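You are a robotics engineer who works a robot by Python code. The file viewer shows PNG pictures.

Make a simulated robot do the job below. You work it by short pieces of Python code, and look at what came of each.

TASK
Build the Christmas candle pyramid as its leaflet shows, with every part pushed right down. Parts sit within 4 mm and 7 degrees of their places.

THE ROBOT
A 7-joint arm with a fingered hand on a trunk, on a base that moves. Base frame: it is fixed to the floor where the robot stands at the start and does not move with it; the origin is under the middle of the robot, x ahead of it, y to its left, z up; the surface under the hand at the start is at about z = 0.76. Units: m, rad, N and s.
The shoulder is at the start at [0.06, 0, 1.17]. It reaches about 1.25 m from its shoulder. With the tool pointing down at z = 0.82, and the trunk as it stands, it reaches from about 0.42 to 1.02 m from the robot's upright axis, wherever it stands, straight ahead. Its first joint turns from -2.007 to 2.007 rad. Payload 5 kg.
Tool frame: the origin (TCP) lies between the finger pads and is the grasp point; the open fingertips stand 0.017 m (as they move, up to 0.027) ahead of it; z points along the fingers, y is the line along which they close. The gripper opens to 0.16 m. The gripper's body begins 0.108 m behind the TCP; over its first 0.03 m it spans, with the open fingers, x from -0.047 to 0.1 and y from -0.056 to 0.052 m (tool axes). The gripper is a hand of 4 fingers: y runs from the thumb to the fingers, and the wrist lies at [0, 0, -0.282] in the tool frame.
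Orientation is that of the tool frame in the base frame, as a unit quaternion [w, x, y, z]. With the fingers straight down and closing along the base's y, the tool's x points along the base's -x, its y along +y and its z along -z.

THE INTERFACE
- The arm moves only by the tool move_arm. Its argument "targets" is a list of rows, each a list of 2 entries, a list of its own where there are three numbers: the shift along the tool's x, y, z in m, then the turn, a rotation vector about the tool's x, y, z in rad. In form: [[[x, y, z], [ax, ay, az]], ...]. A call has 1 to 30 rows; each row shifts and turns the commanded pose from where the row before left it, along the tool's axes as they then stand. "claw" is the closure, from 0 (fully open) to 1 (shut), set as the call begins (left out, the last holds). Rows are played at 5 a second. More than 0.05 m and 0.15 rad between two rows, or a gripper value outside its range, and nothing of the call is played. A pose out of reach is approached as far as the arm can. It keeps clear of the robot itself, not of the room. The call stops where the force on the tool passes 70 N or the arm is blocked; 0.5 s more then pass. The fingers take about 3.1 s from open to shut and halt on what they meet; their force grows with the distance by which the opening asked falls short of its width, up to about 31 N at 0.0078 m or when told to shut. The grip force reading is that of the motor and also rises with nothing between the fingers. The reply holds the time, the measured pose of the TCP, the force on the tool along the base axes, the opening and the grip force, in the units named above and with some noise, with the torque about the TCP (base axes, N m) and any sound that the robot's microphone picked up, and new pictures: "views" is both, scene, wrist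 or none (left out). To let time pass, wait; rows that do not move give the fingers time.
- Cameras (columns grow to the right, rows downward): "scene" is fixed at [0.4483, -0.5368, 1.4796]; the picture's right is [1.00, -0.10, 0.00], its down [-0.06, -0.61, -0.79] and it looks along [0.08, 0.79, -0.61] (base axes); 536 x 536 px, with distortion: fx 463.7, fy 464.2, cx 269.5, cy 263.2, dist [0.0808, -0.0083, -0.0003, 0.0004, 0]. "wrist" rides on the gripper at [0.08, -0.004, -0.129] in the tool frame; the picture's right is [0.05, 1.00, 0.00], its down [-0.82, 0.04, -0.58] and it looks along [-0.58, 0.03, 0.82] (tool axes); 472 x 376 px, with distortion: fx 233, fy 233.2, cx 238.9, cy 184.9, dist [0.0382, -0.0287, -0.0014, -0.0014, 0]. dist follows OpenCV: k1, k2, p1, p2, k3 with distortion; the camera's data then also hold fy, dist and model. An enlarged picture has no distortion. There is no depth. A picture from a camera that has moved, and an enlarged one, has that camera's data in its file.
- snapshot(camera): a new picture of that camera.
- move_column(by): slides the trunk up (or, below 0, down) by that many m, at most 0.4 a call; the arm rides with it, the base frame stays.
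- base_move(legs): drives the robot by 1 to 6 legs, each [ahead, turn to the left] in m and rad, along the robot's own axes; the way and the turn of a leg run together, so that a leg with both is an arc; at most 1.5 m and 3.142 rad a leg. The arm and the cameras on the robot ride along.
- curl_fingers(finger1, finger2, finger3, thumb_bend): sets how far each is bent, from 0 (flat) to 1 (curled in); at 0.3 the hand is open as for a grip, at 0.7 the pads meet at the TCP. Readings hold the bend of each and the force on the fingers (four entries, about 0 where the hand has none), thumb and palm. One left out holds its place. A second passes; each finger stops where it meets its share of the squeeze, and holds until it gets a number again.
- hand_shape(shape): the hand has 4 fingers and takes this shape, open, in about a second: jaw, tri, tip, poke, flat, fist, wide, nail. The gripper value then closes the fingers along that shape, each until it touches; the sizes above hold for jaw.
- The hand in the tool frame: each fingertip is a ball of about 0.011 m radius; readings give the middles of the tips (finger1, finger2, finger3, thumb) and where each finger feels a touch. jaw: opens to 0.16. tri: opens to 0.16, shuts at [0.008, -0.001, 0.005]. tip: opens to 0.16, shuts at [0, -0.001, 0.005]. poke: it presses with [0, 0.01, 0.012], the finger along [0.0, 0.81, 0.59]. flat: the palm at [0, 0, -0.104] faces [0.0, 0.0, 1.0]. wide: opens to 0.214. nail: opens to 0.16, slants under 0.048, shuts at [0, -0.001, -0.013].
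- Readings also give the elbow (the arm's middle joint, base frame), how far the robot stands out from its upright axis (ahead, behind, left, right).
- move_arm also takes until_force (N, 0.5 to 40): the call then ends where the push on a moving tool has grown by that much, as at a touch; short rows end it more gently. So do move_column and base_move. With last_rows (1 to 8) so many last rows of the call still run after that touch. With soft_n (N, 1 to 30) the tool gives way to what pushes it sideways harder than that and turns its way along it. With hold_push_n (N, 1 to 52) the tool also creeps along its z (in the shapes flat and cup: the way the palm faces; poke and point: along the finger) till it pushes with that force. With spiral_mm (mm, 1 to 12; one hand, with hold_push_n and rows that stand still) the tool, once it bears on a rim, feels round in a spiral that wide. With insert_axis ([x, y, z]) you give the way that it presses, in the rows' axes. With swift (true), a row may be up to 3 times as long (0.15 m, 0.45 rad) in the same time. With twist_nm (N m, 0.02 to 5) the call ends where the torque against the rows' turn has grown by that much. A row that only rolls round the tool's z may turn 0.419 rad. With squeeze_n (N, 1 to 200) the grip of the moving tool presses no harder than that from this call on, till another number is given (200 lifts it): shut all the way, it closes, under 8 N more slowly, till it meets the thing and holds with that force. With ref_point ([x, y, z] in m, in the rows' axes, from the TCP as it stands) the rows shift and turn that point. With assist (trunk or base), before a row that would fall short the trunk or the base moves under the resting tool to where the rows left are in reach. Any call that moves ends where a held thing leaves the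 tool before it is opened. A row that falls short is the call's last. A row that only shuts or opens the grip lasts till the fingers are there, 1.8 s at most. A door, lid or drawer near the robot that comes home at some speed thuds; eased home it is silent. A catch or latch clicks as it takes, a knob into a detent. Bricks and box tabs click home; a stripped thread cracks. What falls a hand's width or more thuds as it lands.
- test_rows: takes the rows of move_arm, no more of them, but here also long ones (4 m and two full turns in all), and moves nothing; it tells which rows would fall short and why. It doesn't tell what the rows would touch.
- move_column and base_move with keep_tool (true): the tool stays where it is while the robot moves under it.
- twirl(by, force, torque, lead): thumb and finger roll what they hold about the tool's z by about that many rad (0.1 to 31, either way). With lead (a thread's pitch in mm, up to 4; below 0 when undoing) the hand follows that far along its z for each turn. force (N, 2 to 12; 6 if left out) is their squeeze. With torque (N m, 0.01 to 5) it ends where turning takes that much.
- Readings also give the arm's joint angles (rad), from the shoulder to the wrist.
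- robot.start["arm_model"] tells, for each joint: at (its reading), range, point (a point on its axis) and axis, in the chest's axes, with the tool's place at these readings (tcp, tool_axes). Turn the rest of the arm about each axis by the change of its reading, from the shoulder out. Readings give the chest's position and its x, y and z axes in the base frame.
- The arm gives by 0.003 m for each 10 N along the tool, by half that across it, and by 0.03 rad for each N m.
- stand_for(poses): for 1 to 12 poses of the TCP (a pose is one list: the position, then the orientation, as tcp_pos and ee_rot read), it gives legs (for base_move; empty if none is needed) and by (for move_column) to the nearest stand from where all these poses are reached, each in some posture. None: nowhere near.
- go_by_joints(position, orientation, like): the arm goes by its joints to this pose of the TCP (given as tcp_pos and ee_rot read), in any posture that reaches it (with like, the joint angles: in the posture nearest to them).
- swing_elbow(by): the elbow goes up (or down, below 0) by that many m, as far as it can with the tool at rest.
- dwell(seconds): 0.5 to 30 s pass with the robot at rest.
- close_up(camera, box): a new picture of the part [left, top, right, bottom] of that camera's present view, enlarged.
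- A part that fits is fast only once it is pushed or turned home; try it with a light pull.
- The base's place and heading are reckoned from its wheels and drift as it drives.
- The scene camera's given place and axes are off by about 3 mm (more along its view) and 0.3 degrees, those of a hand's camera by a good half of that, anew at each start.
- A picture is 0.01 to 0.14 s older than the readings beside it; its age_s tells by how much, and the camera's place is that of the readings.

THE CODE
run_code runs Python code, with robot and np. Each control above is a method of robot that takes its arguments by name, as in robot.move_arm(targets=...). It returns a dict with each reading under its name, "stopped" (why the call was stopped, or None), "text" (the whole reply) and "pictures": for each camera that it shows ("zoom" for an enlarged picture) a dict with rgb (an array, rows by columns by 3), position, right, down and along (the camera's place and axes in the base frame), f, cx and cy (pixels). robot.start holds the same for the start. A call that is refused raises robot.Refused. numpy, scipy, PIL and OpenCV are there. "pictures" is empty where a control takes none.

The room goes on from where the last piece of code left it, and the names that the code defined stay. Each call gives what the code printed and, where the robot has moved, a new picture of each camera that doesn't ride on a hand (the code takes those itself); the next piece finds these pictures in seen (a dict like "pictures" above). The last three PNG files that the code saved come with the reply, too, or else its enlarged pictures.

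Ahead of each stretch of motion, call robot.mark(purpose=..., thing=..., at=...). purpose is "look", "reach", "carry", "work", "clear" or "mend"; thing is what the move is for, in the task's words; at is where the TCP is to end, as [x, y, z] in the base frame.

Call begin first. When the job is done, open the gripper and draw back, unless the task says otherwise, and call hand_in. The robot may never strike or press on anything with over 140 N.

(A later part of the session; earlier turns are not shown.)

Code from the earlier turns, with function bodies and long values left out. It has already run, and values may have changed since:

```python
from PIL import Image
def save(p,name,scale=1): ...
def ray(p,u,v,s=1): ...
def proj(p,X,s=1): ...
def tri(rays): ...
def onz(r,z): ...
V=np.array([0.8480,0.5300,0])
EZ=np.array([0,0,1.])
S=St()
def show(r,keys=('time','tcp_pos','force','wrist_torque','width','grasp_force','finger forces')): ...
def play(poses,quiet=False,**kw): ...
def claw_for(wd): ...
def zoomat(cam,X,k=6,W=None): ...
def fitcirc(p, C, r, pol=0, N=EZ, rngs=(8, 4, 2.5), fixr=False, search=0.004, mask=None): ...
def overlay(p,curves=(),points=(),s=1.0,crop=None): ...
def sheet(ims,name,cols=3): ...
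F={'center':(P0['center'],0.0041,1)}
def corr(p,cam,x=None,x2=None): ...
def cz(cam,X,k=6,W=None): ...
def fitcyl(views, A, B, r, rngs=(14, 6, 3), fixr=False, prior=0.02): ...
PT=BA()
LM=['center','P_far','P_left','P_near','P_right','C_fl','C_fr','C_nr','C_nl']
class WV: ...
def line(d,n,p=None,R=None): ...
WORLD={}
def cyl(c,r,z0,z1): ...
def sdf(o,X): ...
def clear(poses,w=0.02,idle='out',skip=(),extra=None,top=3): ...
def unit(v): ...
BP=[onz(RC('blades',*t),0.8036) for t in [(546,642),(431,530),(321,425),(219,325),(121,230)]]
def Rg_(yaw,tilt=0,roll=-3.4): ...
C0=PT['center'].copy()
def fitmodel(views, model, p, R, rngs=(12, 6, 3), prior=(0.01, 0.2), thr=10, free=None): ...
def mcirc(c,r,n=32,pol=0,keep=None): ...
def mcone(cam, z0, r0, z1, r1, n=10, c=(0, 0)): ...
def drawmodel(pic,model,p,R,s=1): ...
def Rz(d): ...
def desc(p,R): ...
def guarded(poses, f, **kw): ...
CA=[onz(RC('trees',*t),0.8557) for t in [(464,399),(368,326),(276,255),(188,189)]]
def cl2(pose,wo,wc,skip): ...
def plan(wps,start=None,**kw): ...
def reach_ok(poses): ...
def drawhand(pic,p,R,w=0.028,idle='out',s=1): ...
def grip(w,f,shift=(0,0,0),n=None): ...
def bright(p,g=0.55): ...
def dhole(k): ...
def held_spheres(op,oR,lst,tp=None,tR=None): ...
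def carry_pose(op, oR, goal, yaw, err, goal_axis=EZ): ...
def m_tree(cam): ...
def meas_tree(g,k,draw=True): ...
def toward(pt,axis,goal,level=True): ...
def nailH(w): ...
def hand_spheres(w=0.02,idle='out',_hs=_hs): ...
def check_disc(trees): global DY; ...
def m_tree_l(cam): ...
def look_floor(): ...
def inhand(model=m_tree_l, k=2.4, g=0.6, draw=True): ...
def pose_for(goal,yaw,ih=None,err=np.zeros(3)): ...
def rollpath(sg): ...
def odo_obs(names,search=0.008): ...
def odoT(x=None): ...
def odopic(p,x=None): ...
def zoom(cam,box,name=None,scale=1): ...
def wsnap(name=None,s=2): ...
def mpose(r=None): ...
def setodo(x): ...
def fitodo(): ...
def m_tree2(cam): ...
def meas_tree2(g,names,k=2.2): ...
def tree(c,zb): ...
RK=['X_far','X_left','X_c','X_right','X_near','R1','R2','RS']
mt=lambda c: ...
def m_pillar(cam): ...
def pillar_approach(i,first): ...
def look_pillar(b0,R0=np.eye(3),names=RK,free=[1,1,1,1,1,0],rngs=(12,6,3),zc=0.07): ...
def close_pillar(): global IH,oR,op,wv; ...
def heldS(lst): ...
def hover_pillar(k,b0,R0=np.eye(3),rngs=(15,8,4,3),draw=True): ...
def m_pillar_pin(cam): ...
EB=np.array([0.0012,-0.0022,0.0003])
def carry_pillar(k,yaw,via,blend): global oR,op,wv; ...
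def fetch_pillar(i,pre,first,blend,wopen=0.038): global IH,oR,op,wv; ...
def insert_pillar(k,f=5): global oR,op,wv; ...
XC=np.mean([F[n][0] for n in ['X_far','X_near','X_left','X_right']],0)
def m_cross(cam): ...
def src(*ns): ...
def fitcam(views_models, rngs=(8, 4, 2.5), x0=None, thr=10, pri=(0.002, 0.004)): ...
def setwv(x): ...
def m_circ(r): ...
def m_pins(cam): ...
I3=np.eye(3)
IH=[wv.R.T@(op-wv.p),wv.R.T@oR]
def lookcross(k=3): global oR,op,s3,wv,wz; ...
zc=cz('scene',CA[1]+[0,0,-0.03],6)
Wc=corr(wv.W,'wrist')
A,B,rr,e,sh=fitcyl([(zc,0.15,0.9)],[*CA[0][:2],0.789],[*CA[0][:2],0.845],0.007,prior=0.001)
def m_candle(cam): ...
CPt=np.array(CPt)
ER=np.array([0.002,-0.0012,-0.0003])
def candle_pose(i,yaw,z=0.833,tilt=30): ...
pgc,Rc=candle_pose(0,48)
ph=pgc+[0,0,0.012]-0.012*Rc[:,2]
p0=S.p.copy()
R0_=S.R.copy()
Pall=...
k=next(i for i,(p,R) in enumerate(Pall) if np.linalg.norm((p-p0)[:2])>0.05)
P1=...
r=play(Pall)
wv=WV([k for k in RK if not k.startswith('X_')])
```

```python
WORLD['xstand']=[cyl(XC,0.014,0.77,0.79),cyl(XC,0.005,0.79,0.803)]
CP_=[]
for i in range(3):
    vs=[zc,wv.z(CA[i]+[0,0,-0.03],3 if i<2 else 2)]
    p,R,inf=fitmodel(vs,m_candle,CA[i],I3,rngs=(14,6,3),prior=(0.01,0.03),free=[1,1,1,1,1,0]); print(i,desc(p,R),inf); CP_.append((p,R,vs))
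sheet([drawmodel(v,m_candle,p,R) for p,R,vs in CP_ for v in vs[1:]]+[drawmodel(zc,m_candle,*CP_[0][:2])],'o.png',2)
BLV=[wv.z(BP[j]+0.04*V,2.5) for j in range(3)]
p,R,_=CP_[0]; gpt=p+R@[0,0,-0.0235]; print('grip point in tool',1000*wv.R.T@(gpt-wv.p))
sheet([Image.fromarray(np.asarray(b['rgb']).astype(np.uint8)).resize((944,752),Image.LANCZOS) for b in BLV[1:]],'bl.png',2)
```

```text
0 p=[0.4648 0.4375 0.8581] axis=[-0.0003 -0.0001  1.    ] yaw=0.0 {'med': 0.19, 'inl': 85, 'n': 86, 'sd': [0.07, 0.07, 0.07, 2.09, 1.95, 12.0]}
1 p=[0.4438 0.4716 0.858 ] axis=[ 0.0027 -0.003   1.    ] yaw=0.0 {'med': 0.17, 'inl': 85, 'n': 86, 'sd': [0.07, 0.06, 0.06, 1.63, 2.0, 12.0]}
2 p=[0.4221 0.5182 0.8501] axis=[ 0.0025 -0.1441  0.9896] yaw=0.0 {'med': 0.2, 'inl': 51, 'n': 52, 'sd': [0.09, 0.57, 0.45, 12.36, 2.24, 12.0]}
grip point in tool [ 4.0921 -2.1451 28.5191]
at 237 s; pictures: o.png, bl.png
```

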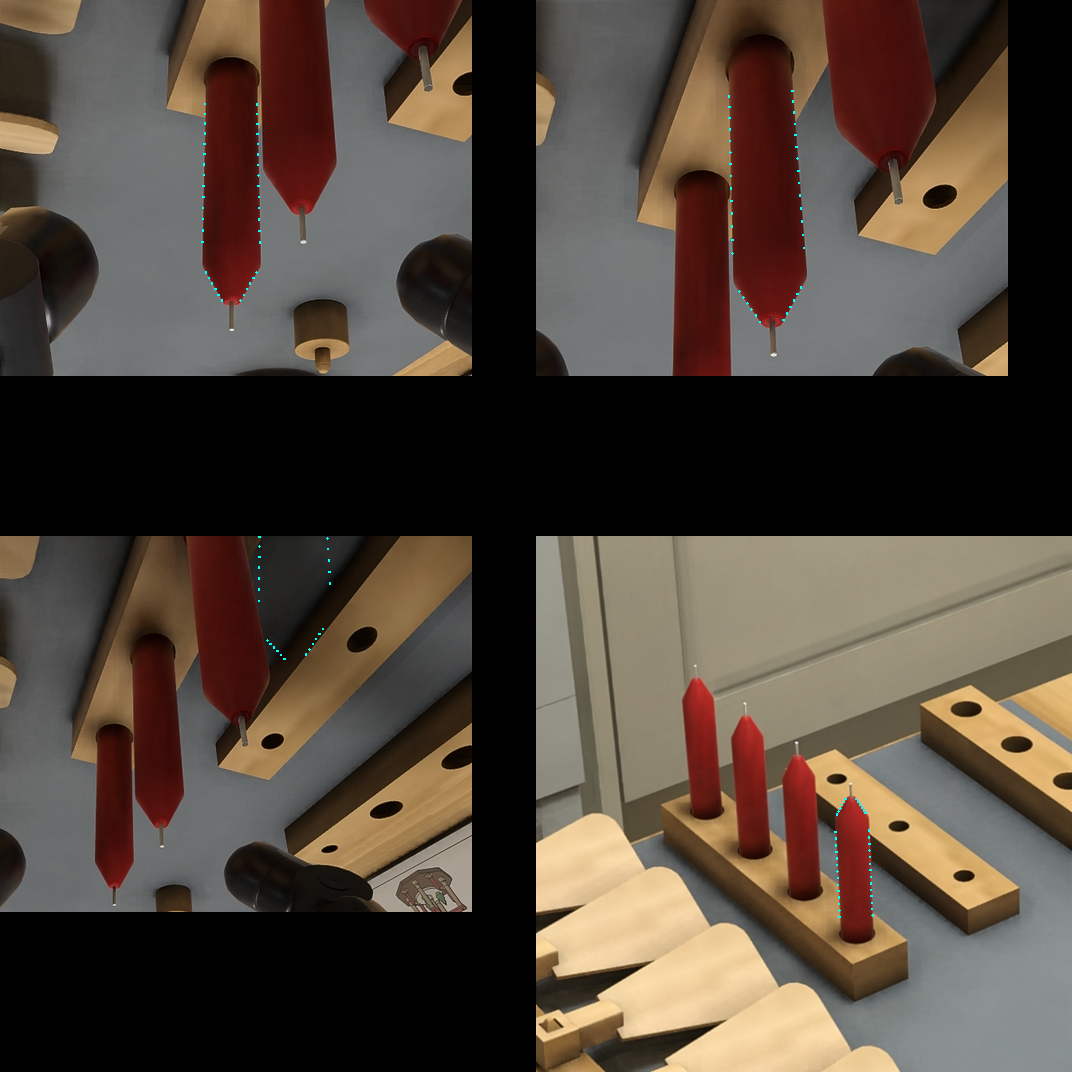

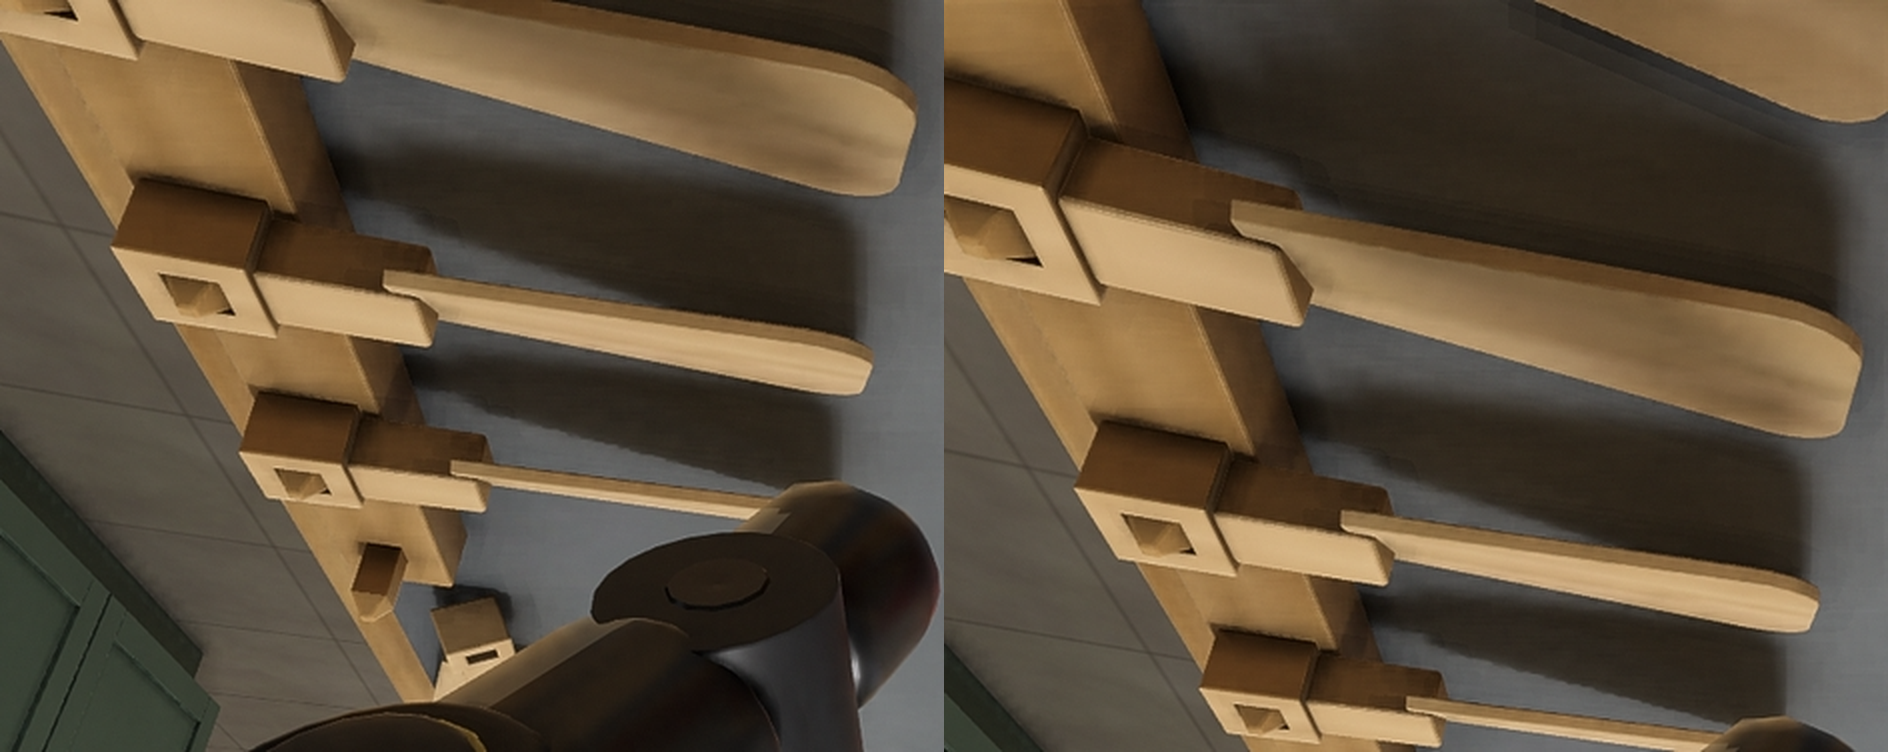

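```python
CA=[np.array(x) for x in ([0.4648,0.4375,0.858],[0.4437,0.4715,0.858],[0.4226,0.5054,0.858],[0.4013,0.5394,0.858])]
for i in range(4): WORLD['candle%d'%i]=[cyl(CA[i],0.007,0.78,0.847),cyl(CA[i],0.004,0.847,0.858),cyl(CA[i],0.001,0.858,0.865)]
RKL=[k for k in RK if not k.startswith('X_')]
GZ=-0.024
def look_candle(p,R,lm=RKL,k=3,draw=True,**kw):
    global wv
    wv=WV(lm); c=p+R@[0,0,-0.032]
    vs=[cz('scene',c,6),wv.z(c,k)]
    p,R,inf=fitmodel(vs,m_candle,p,R,rngs=(12,6,3),prior=(0.01,0.05),free=[1,1,1,1,1,0]); print(desc(p,R),inf)
    gpt=p+R@[0,0,GZ]; print('grip point in tool',np.round(1000*wv.R.T@(gpt-wv.p),2))
    if draw: sheet([drawmodel(v,m_candle,p,R) for v in vs],'o.png',2)
    return p,R,gpt
d=CA[0]+[0,0,GZ]-(wv.p+wv.R@CPt); print(1000*d)
P=[(S.p+d*t,S.R) for t in (0.2,0.5,0.8,0.95,1)]
r=guarded(P,4,claw=claw_for(0.028))
op,oR,gpt=look_candle(CA[0],I3); wsnap('w.png',2); print(r['fingertips'])
```

```text
[  5.1861  -5.7739 -22.4587]
stopped: None | time=238.3 tcp_pos=[0.4646, 0.4398, 0.837] force=[-0.9, 0.2, 0.2] wrist_torque=[0.01, -0.01, -0.02] width=0.0247 grasp_force=0.0 finger forces=[0.0, 0.1, 0.0, 0.0, 0.0, 0.0]
  rows 5 err mm [ 2.8186  0.3097 -0.5453] mrad [-1.2214  2.7145  2.3966]
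   ["joints allow a turn about the tool's z of: [2.967, -4.189]"]
view fit ['R1', 'RS'] res 0.06 true-cmd [2.7 0.2 0.1] [-1.2  2.6  0.5]
p=[0.4648 0.437  0.8586] axis=[-0.0024  0.0024  1.    ] yaw=0.0 {'med': 0.31, 'inl': 76, 'n': 79, 'sd': [0.09, 0.08, 0.06, 2.5, 2.51, 20.0]}
grip point in tool [-2.36 -3.66  5.44]
[[0.0311, 0.121, -0.012], [0.0003, 0.0201, 0.0049], [-0.0305, 0.1186, -0.0096], [0.0, -0.0256, 0.0042]]
at 238 s; pictures: scene, o.png, w.png
```

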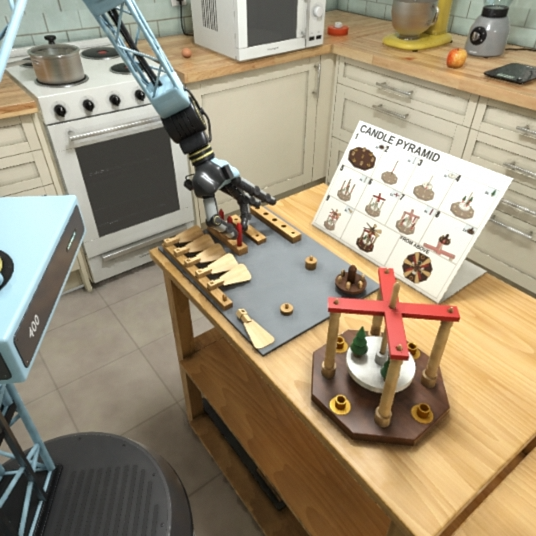

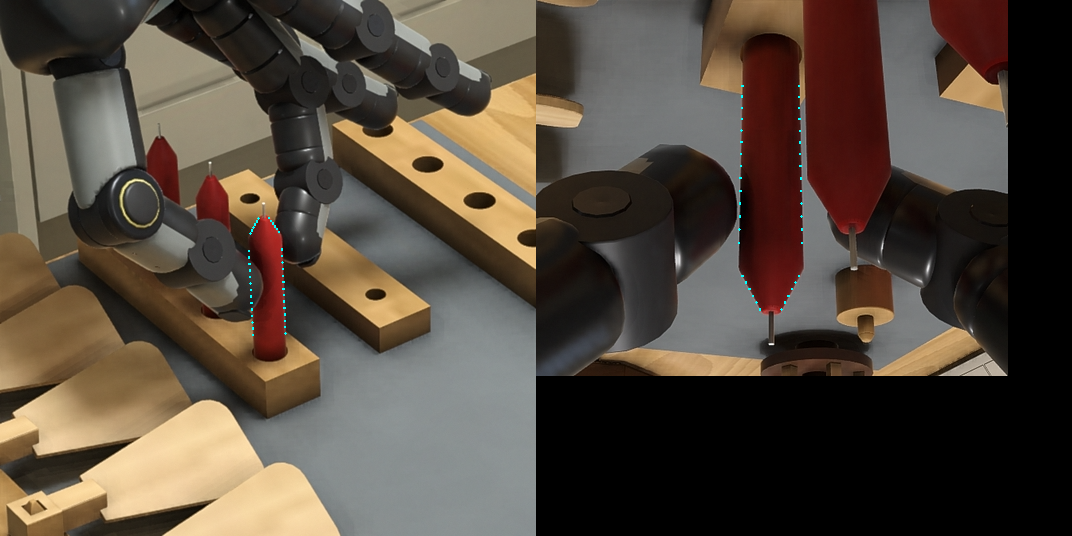

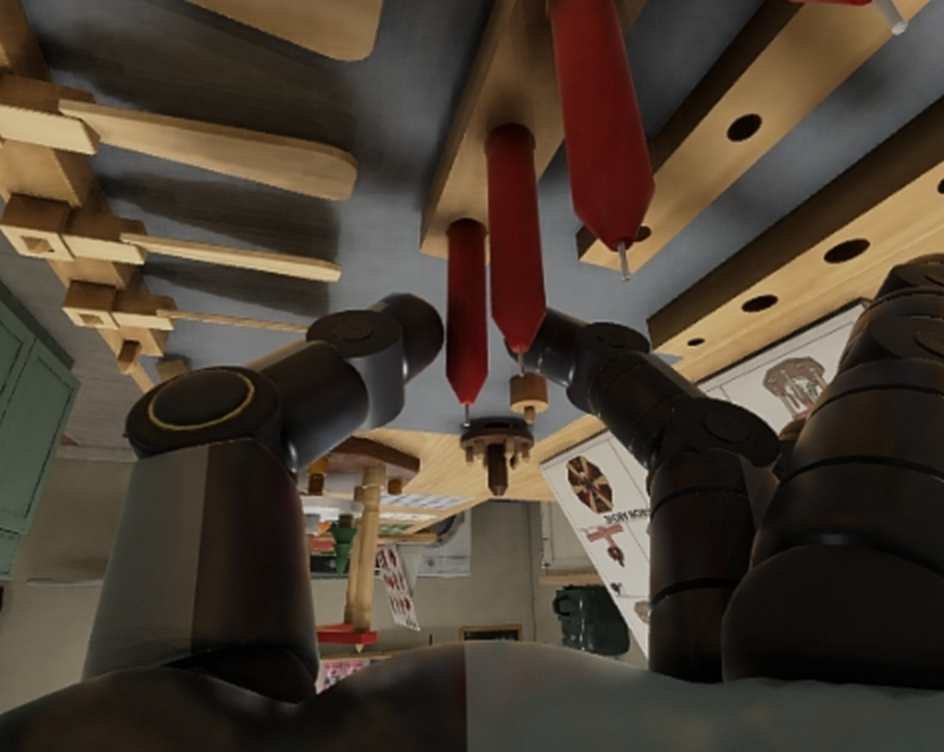

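```python
def camfit_rack(ids,lm=RKL,extra=()):
    global wv
    wv=WV([],quiet=True); Wc=corr(wv.W,'wrist'); VM=[]
    for i in ids:
        c=CA[i]+[0,0,-0.03]; dist=np.linalg.norm(c-Wc['position'])
        if dist>0.08: VM.append((zoomat('wrist',c,min(4,dist*20),wv.W),m_candle,CA[i],I3))
    for n in lm:
        C,r_,pol=F[n]; u,v=proj(Wc,C)
        if np.dot(C-Wc['position'],Wc['along'])>0.03 and 12<u<460 and 12<v<300: VM.append((zoomat('wrist',C,6,wv.W),m_circ(r_),C,I3))
    VM+=list(extra)
    x1,inf=fitcam(VM,rngs=(24,12,6,3)); print(inf,np.round(1000*x1,1)); setwv(x1)
    sheet([drawmodel(corr(v[0],'wrist',None,x1),*v[1:]) for v in VM],'o.png',3)
print({k:F[k] for k in RKL})
camfit_rack([0,1,2])
print('grip point in tool',np.round(1000*wv.R.T@(CA[0]+[0,0,GZ]-wv.p),2))
```

```text
{'R1': (array([0.4873, 0.5283, 0.7832]), np.float64(0.004647446585365587), 1), 'R2': (array([0.4608, 0.5709, 0.7832]), np.float64(0.004621407981585609), 1), 'RS': (array([0.6089, 0.4801, 0.7905]), np.float64(0.0044125629948550986), 1), 'R0': (array([0.5137, 0.486 , 0.7832]), 0.0046, 1)}
{'med': 0.4, 'inl': 163, 'n': 207} [ 0.2 -0.3  0.6  2.2  0.  -3. ]
true-cmd [ 3.4  0.1 -0.8] [-0.5 -0.6  1.1]
grip point in tool [-1.6  -3.63  4.6 ]
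at 238 s; pictures: o.png
```

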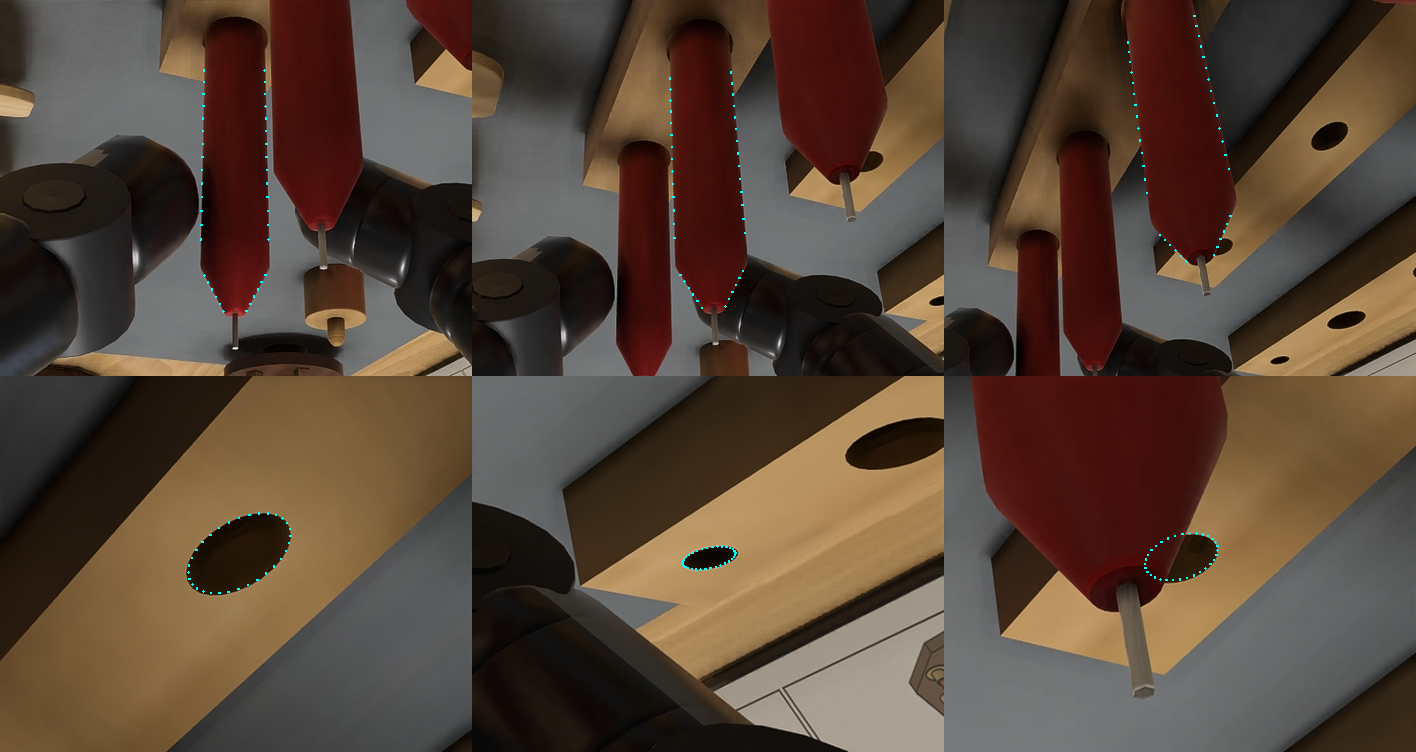

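```python
def hdir(R): return unit(R[:,0]*[1,1,0])
d=-0.0015*hdir(S.R)-0.0031*S.R[:,1]; d[2]=0
r=play(line(d,2),quiet=True); show(r); print(r['fingertips'])
camfit_rack([0,1])
def coff(gpt):
    q=gpt-(wv.p+wv.R@np.array([0,-0.0003,0.005])); o=np.array([q@hdir(wv.R),q@unit(wv.R[:,1]*[1,1,0]),q[2]]); print('offset along, across, up',np.round(1000*o,2)); return o
o=coff(CA[0]+[0,0,GZ])
```

```text
stopped: None | time=239.2 tcp_pos=[0.4637, 0.4349, 0.8382] force=[-0.5, -0.1, 0.6] wrist_torque=[0.03, 0.02, -0.03] width=0.0266 grasp_force=0.0 finger forces=[0.0, 0.1, 0.1, 0.2, 0.0, 0.1]
[[0.0298, 0.1156, -0.0091], [-0.0001, 0.0236, 0.0059], [-0.0305, 0.1219, -0.0119], [-0.0002, -0.0265, 0.004]]
{'med': 0.29, 'inl': 137, 'n': 155} [-0.2 -0.3 -0.9  3.3  1.1 -2. ]
true-cmd [ 2.  -1.1  1.2] [-2.2 -0.7  0.5]
offset along, across, up [ 0.09  1.6  -1.06]
at 239 s; pictures: scene, o.png
```

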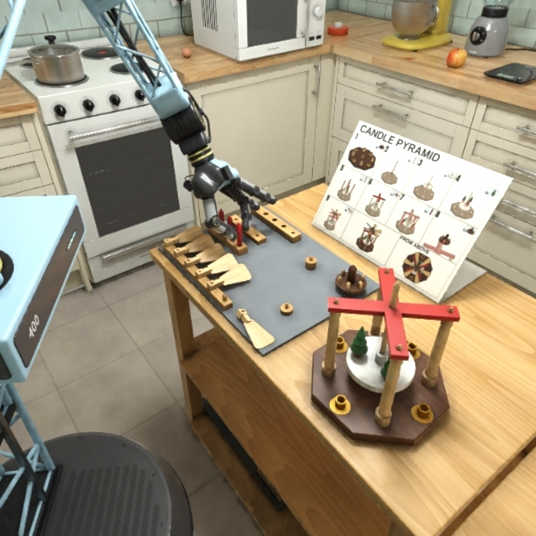

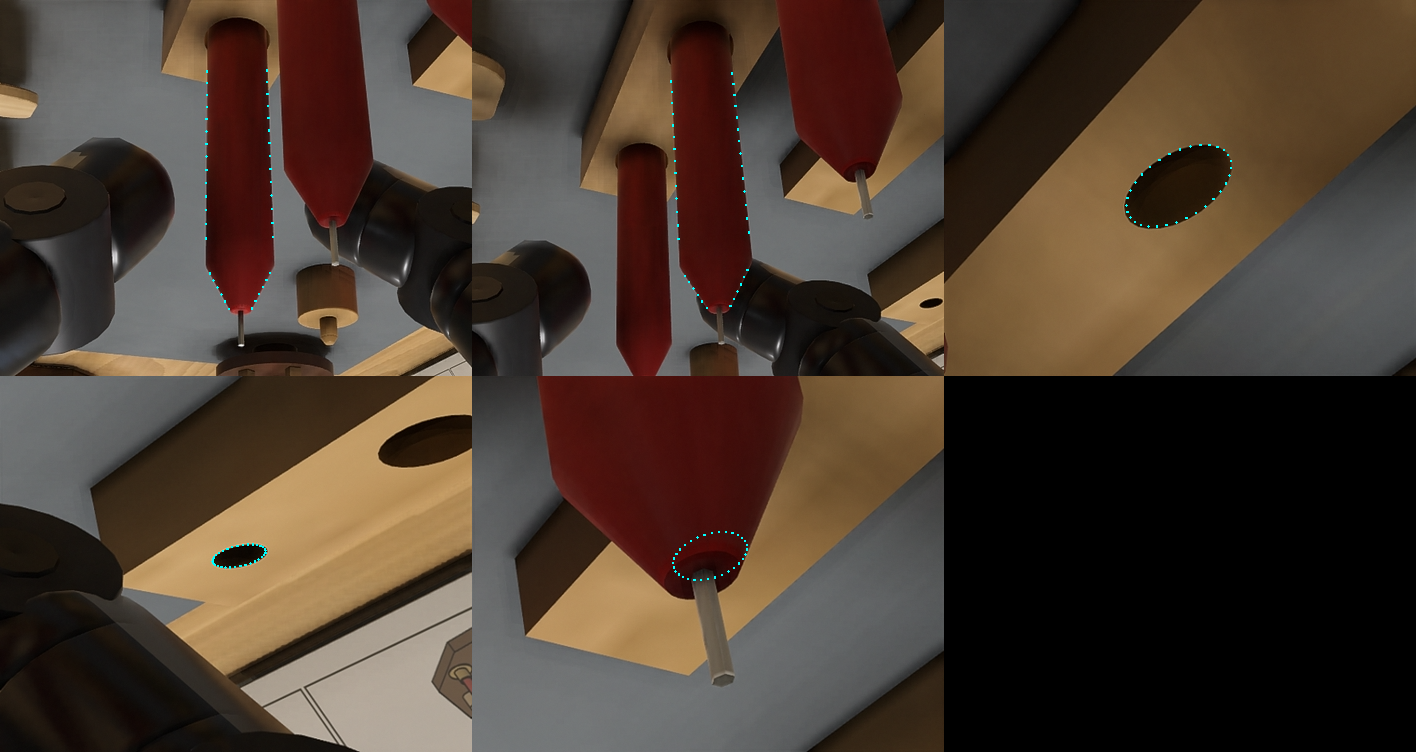

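```python
import time
r=play([(S.p+0.0006*S.R[:,1],S.R)],claw=claw_for(0.0),squeeze_n=10); print(r['fingertips'])
op,oR,gpt=look_candle(CA[0],I3); wsnap('w.png',2)
```

```text
stopped: None | time=240.7 tcp_pos=[0.4639, 0.4353, 0.8377] force=[-0.3, -0.8, 0.2] wrist_torque=[0.03, 0.04, -0.01] width=0.0106 grasp_force=10.3 finger forces=[0.0, 8.9, 0.0, 0.0, 8.9, 0.0]
  rows 1 err mm [ 2.6499 -1.2932  0.1294] mrad [-1.2214  2.7145  2.3966]
   ['touch: [-, [0.0003, 0.0057, 0.0046], -, [0.0001, -0.0069, 0.0038]]', "joints allow a turn about the tool's z of: [2.967, -4.189]"]
[[0.0303, 0.112, -0.0037], [0.0002, 0.0144, 0.0057], [-0.0294, 0.1115, -0.0046], [-0.0005, -0.0166, 0.0041]]
view fit ['R1', 'RS', 'R0'] res 2.68 true-cmd [ 2.3 -1.2  0.4] [ 1.  -0.8 -0.5]
p=[0.4647 0.4388 0.8584] axis=[-0.0016  0.0093  1.    ] yaw=-0.0 {'med': 0.17, 'inl': 60, 'n': 68, 'sd': [0.1, 0.08, 0.07, 2.28, 2.65, 20.0]}
grip point in tool [0.86 1.31 4.36]
at 241 s; pictures: scene, o.png, w.png
```

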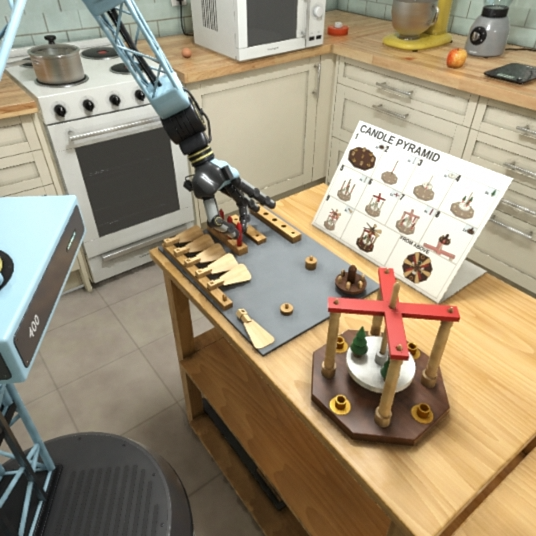

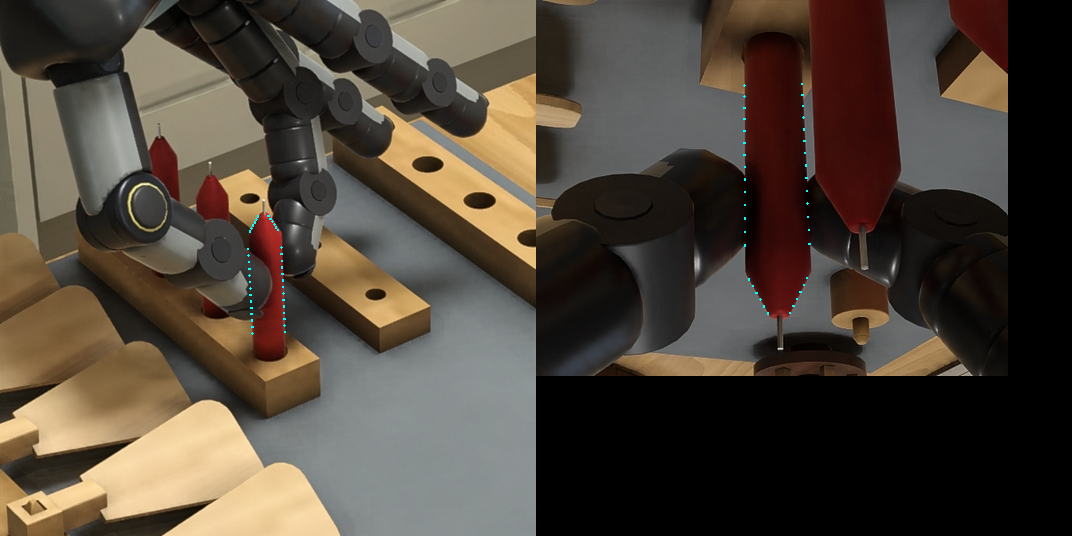

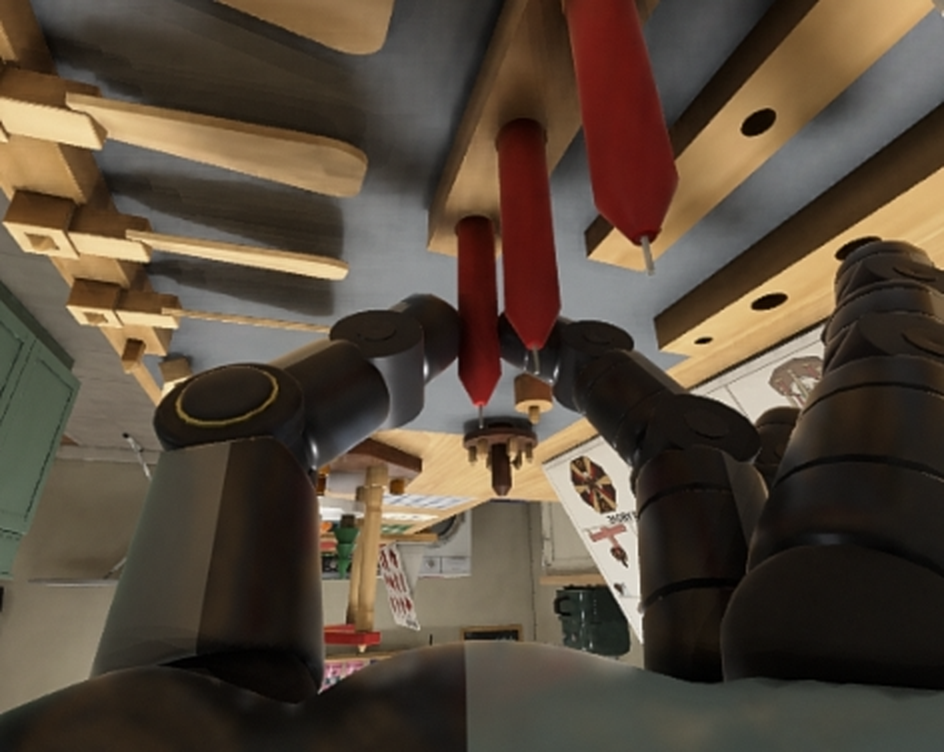

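```python
CL=0.0865
def carry_candle(i,cup,phi,dl=10,via=(),err=EB,test=False,zh=0.010):
    global IH,HC
    IH=[wv.R.T@(op-wv.p),wv.R.T@oR]; HC=heldS([[0,0,-z,0.007] for z in np.linspace(0.005,CL-0.007,9)])
    WORLD.pop('candle%d'%i,None)
    goal=PT[cup]+[0,0,CL+zh]; gp,gR=pose_for(goal,phi-90+dl,err=err)
    out=Rz(phi+dl)@[1,0,0]; p0=S.p.copy()
    P0=[(p0+[0,0,z],S.R) for z in (0.004,0.012,0.022)]
    P=P0+plan([(p0+[0,0,0.055],S.R)]+[(np.array(p),R if R is not None else gR) for p,R in via]+[(gp+0.05*out+[0,0,0.018],gR),(gp,gR)],start=P0[-1],blend=0.04,v=0.04,v0=0.4)
    print(len(P),clear(P[2:],0.014,'both',extra=HC,top=4),reach_ok(P)); return P,gp
P,gp=carry_candle(0,'C_fl',123.7)
assert clear(P[3:],0.014,'both',extra=HC,top=1)[0][0]>6
robot.mark(purpose='carry',thing='candle',at=(gp-[0,0,0.027]).tolist())
r=play(P); time.sleep(0.3)
wv=WV(LM); wsnap('w.png',2)
save(cz('scene',PT['C_fl']+[0,0,0.04],5),'s.png',2)
```

```text
16 [(4.5, 'racks', 'held', 0), (9.8, 'sockets', 'held', 13), (19.3, 'candle1', 'f2tip', 0), (21.0, 'ppP_far', 'idle', 13)] every row is in reach
stopped: None | time=244.4 tcp_pos=[0.6447, 0.08, 0.876] force=[0.2, 0.1, 0.2] wrist_torque=[0.03, 0.0, 0.01] width=0.0102 grasp_force=10.1 finger forces=[0.0, 8.8, 0.0, 0.1, 8.8, 0.0]
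  rows 16 err mm [ 2.0589 -0.6932  0.1404] mrad [-2.087   1.4233  1.4533]
   ['touch: [-, [-0.0001, 0.0069, 0.0048], -, [-0.0002, -0.0064, 0.0037]]', "joints allow a turn about the tool's z of: [4.538, -4.014]"]
view fit ['C_nl'] res 0.01 true-cmd [ 0.8 -1.1 -0.2] [-2.   1.9  0.7]
at 244 s; pictures: scene, w.png, s.png
```

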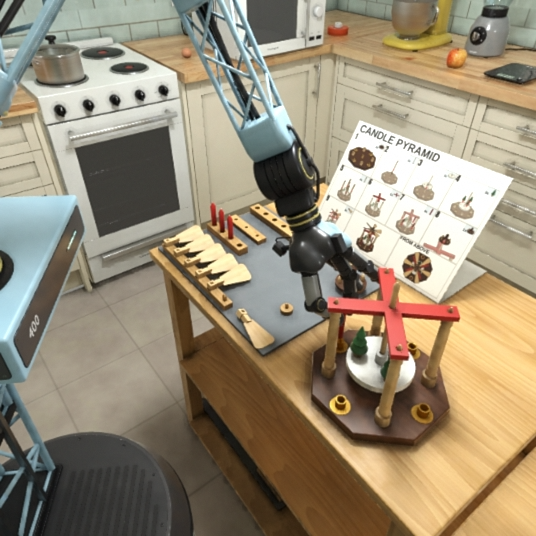

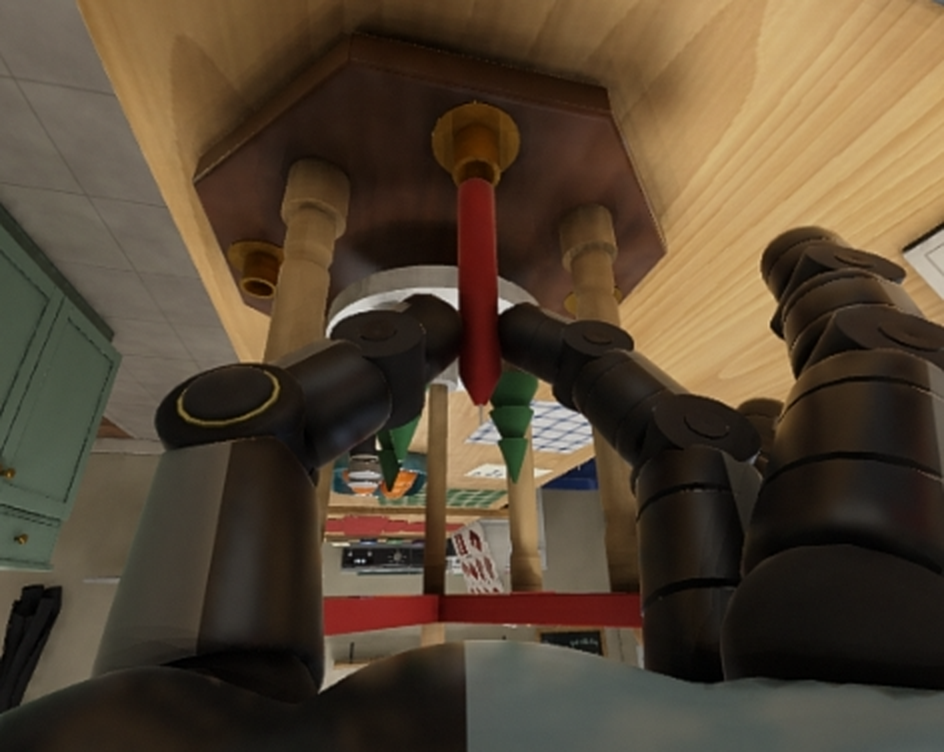

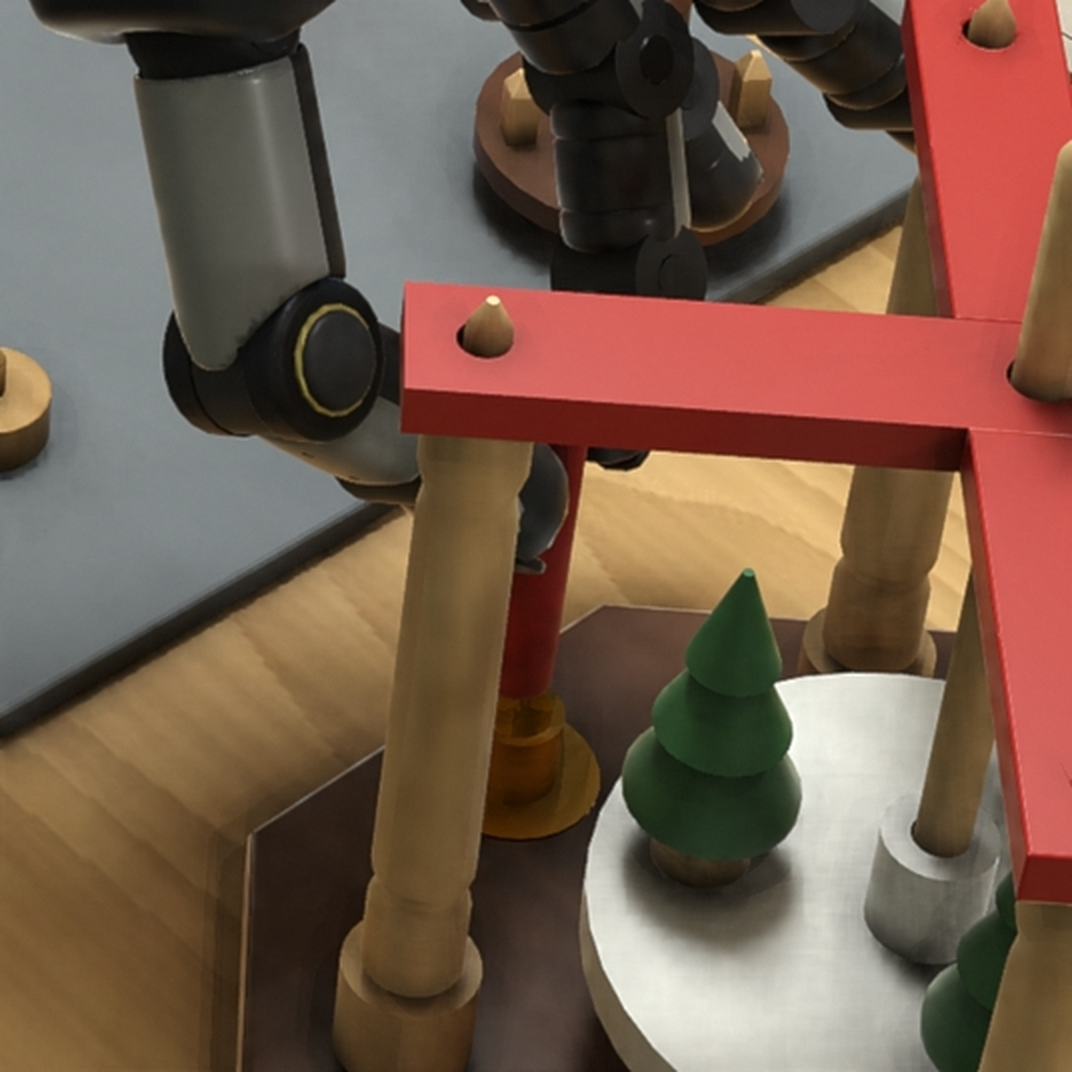

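```python
zn=cz('scene',PT['C_nl'],6)
print(fitcirc(zn,PT['C_nl'],0.0093,0,search=0)); 
Cd,rd,e,sh=fitcirc(zn,[*PT['C_nl'][:2],0.7835],0.0165,0,search=0.002); print(Cd,rd,e,sh, tri([ray(zn,*proj(zn,Cd)),(PT['C_nl'],EZ)]))
wz=wv.z(PT['C_fl']+[0,0,0.003],6); sz=cz('scene',PT['C_fl']+[0,0,0.02],6)
sheet([bright(wz) if False else overlay(wz,[],[PT['C_fl']],2),overlay(sz,[],[PT['C_fl']],1.5)],'o.png',2)
```

```text
(array([ 0.6195, -0.0533,  0.8002]), np.float64(0.009503766043509842), 0.14868703450641774, 0.9183673469387755)
[ 0.6178 -0.0528  0.7835] 0.016352158410099085 0.6355274615770685 0.42857142857142855 (array([ 0.6186, -0.0534,  0.7839]), [np.float64(0.89), np.float64(0.89)])
at 244 s; pictures: o.png
```

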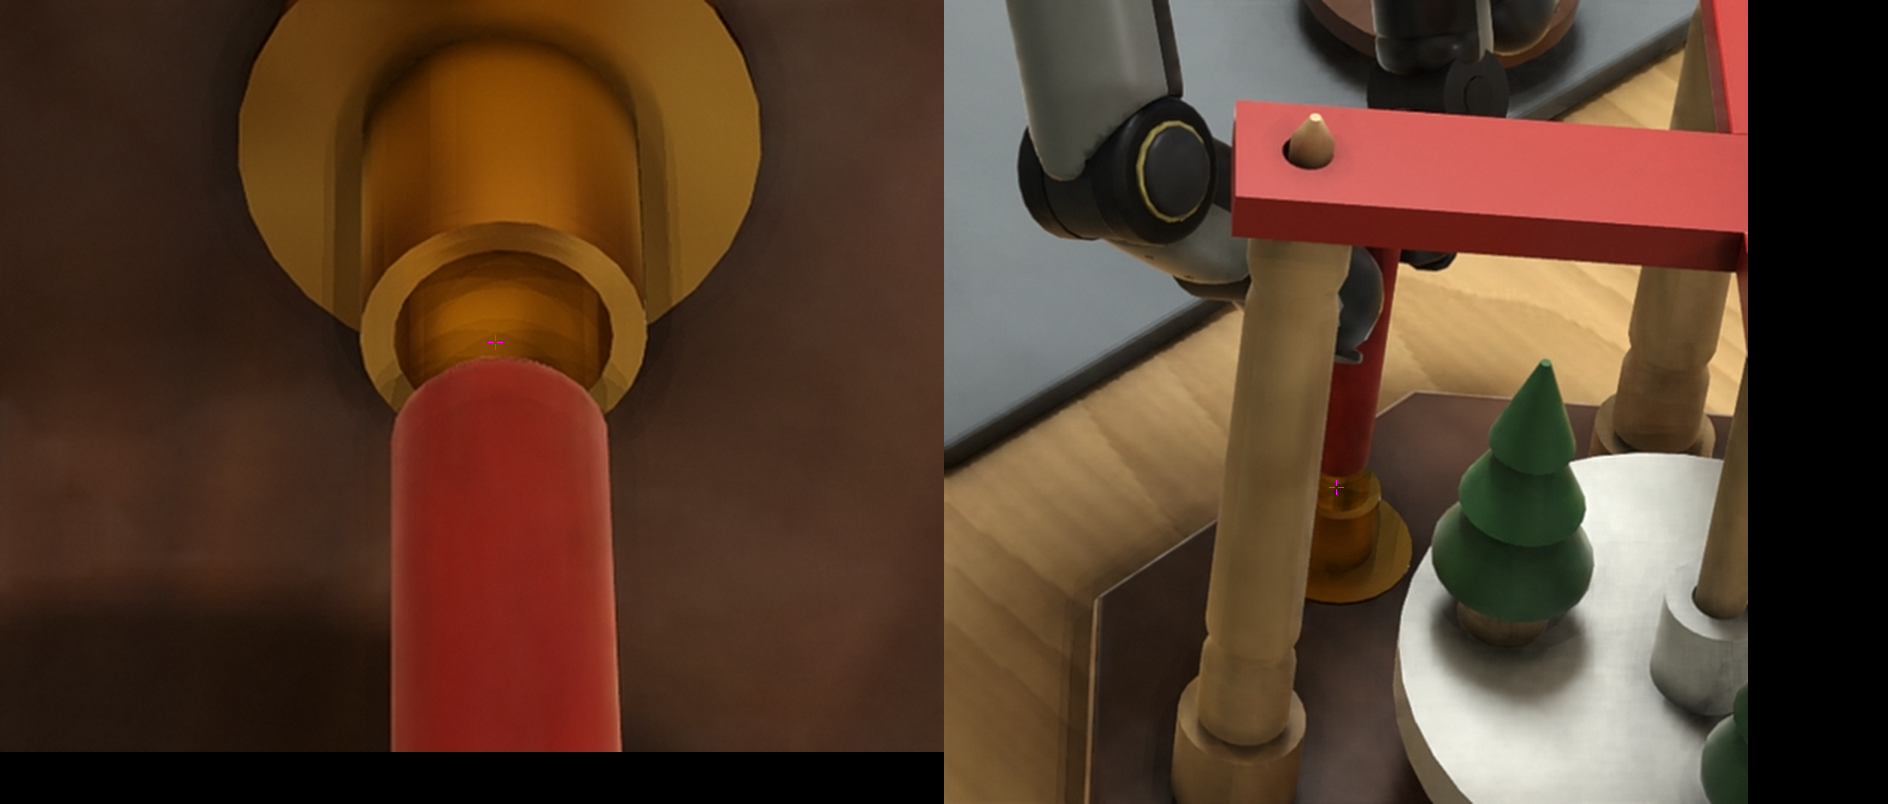

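```python
def occl(model,p,R,skip=(),held=None,w=None,hand=True,m=0.001,own=None):
    # leaves out the model's points that other things or the hand hide
    p=np.array(p,float); w=S.last['width'] if w is None else w
    H=hand_spheres(w,'both'); H=H[H[:,4]!=6]
    if held is not None: H=np.vstack([H,held])
    Hw=wv.p+H[:,:3]@wv.R.T; Hr=H[:,3]+m
    def f(cam):
        cw=p+R@cam; out=[]
        obj=[o for n,os in WORLD.items() if n not in skip and n not in('table','mat') for o in os]+(own or [])
        for X,T,pol in model(cam):
            if len(X)<2: continue
            Xw=p+X@R.T; d=cw-Xw; L=np.linalg.norm(d,axis=1); d=d/L[:,None]; ok=np.ones(len(X),bool)
            if hand:
                t=np.einsum('ijk,ik->ij',Hw[None]-Xw[:,None],d); t=np.clip(t,0,np.maximum(L[:,None]-0.03,0)); q=Xw[:,None]+t[...,None]*d[:,None]
                ok&=(np.linalg.norm(q-Hw[None],axis=2)>Hr[None]).all(1)
            ts=np.arange(0.006,0.26,0.003); Q=Xw[:,None]+np.minimum(ts[None],L[:,None]-0.005)[...,None]*d[:,None]; Qf=Q.reshape(-1,3)
            for o in obj: ok&=(sdf(o,Qf).reshape(len(X),-1)>m).all(1)
            if ok.sum()>1: out.append((X[ok],T[ok],pol))
        return out
    return f
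Cd,rd,e,sh=fitcirc(zn,[*PT['C_nl'][:2],0.7835],0.018,0,search=0.001); print(Cd,rd,e,sh, tri([ray(zn,*proj(zn,Cd)),(PT['C_nl'],EZ)]))
ZD=tri([ray(zn,*proj(zn,Cd)),(PT['C_nl'],EZ)])[0][2]-PT['C_nl'][2]; RD=rd
def m_cup(cam):
    h=unit(cam*[1,1,0]); s_=np.cross(EZ,h)
    return [mcirc([0,0,0],0.0072,28),mcirc([0,0,0],0.0095,32),mcirc([0,0,ZD],RD,40,keep=lambda X:(X@h>-0.002)|(abs(X@s_)>0.012))]
def m_candle2(cam):
    return mcone(cam,-CL+0.003,0.0069,-0.013,0.0069,22)+mcone(cam,-0.0105,0.0066,-0.001,0.0019,6)
CUPS=['C_fl','C_fr','C_nl','C_nr']
def look_cup(cup,held=True,bottom=None):
    global wv,op,oR,VS
    wv=WV([],quiet=True); Wc=corr(wv.W,'wrist'); VM=[]
    for k in CUPS:
        u,v=proj(Wc,PT[k])
        if 12<u<460 and 12<v<300:
            m_=occl(m_cup,PT[k],I3,skip=('sockets','base'),held=HC if held else None)
            if sum(len(x[0]) for x in m_(Wc['position']-PT[k]))>15: VM.append((zoomat('wrist',PT[k]+[0,0,-0.008],4.5 if k==cup else 6,wv.W),m_,PT[k],I3))
    c=np.array([*C0[:2],0.8282]); VM.append((zoomat('wrist',c,1.5,wv.W),occl(lambda cam:[mcirc([0,0,0],0.06,90)],c,I3,skip=('disc',),held=HC if held else None),c,I3))
    x1,inf=fitcam(VM,rngs=(16,8,4,2.5)); print(inf,np.round(1000*x1,1)); setwv(x1)
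    op=wv.p+wv.R@IH[0]; oR=wv.R@IH[1]; c=op-[0,0,0.045]
    VS=[cz('scene',c,6),wv.z(c,2.4)]
    base_=m_candle2 if bottom is None else bottom
    mm=occl(base_,op,oR,skip=('sockets','base'),m=0.0005,own=[cyl(PT[cup],0.0093,0.782,0.7995)])
    op,oR,inf=fitmodel(VS,mm,op,oR,rngs=(10,5,2.5),prior=(0.003,0.05),free=[1,1,1,1,1,0]); print(desc(op,oR),inf)
    foot=op+oR@[0,0,-CL]; print('foot - cup',np.round(1000*(foot-PT[cup]),2),'grip point in tool',np.round(1000*wv.R.T@(op+oR@[0,0,GZ]-wv.p),2))
    sheet([drawmodel(corr(v[0],'wrist',None,x1),*v[1:]) for v in VM]+[drawmodel(v,mm,op,oR) for v in VS],'o.png',3)
    return foot
foot=look_cup('C_fl')
```

```text
[ 0.6194 -0.0535  0.7835] 0.0179723144332298 0.10332264685268835 0.8571428571428571 (array([ 0.6194, -0.0536,  0.7837]), [np.float64(0.03), np.float64(0.03)])
{'med': 0.42, 'inl': 131, 'n': 161} [-1.5 -1.6  0.8  3.4  1.8 -0.9]
true-cmd [ 1.1 -2.2 -1.2] [-4.4 -1.  -0.6]
p=[0.6462 0.0822 0.8977] axis=[ 0.0074 -0.0032  1.    ] yaw=-5.7 {'med': 0.18, 'inl': 66, 'n': 66, 'sd': [0.12, 0.12, 0.1, 2.6, 2.45, 20.0]}
foot - cup [-1.05  0.18 11.08] grip point in tool [-0.15  1.03  1.96]
at 244 s; pictures: o.png
```

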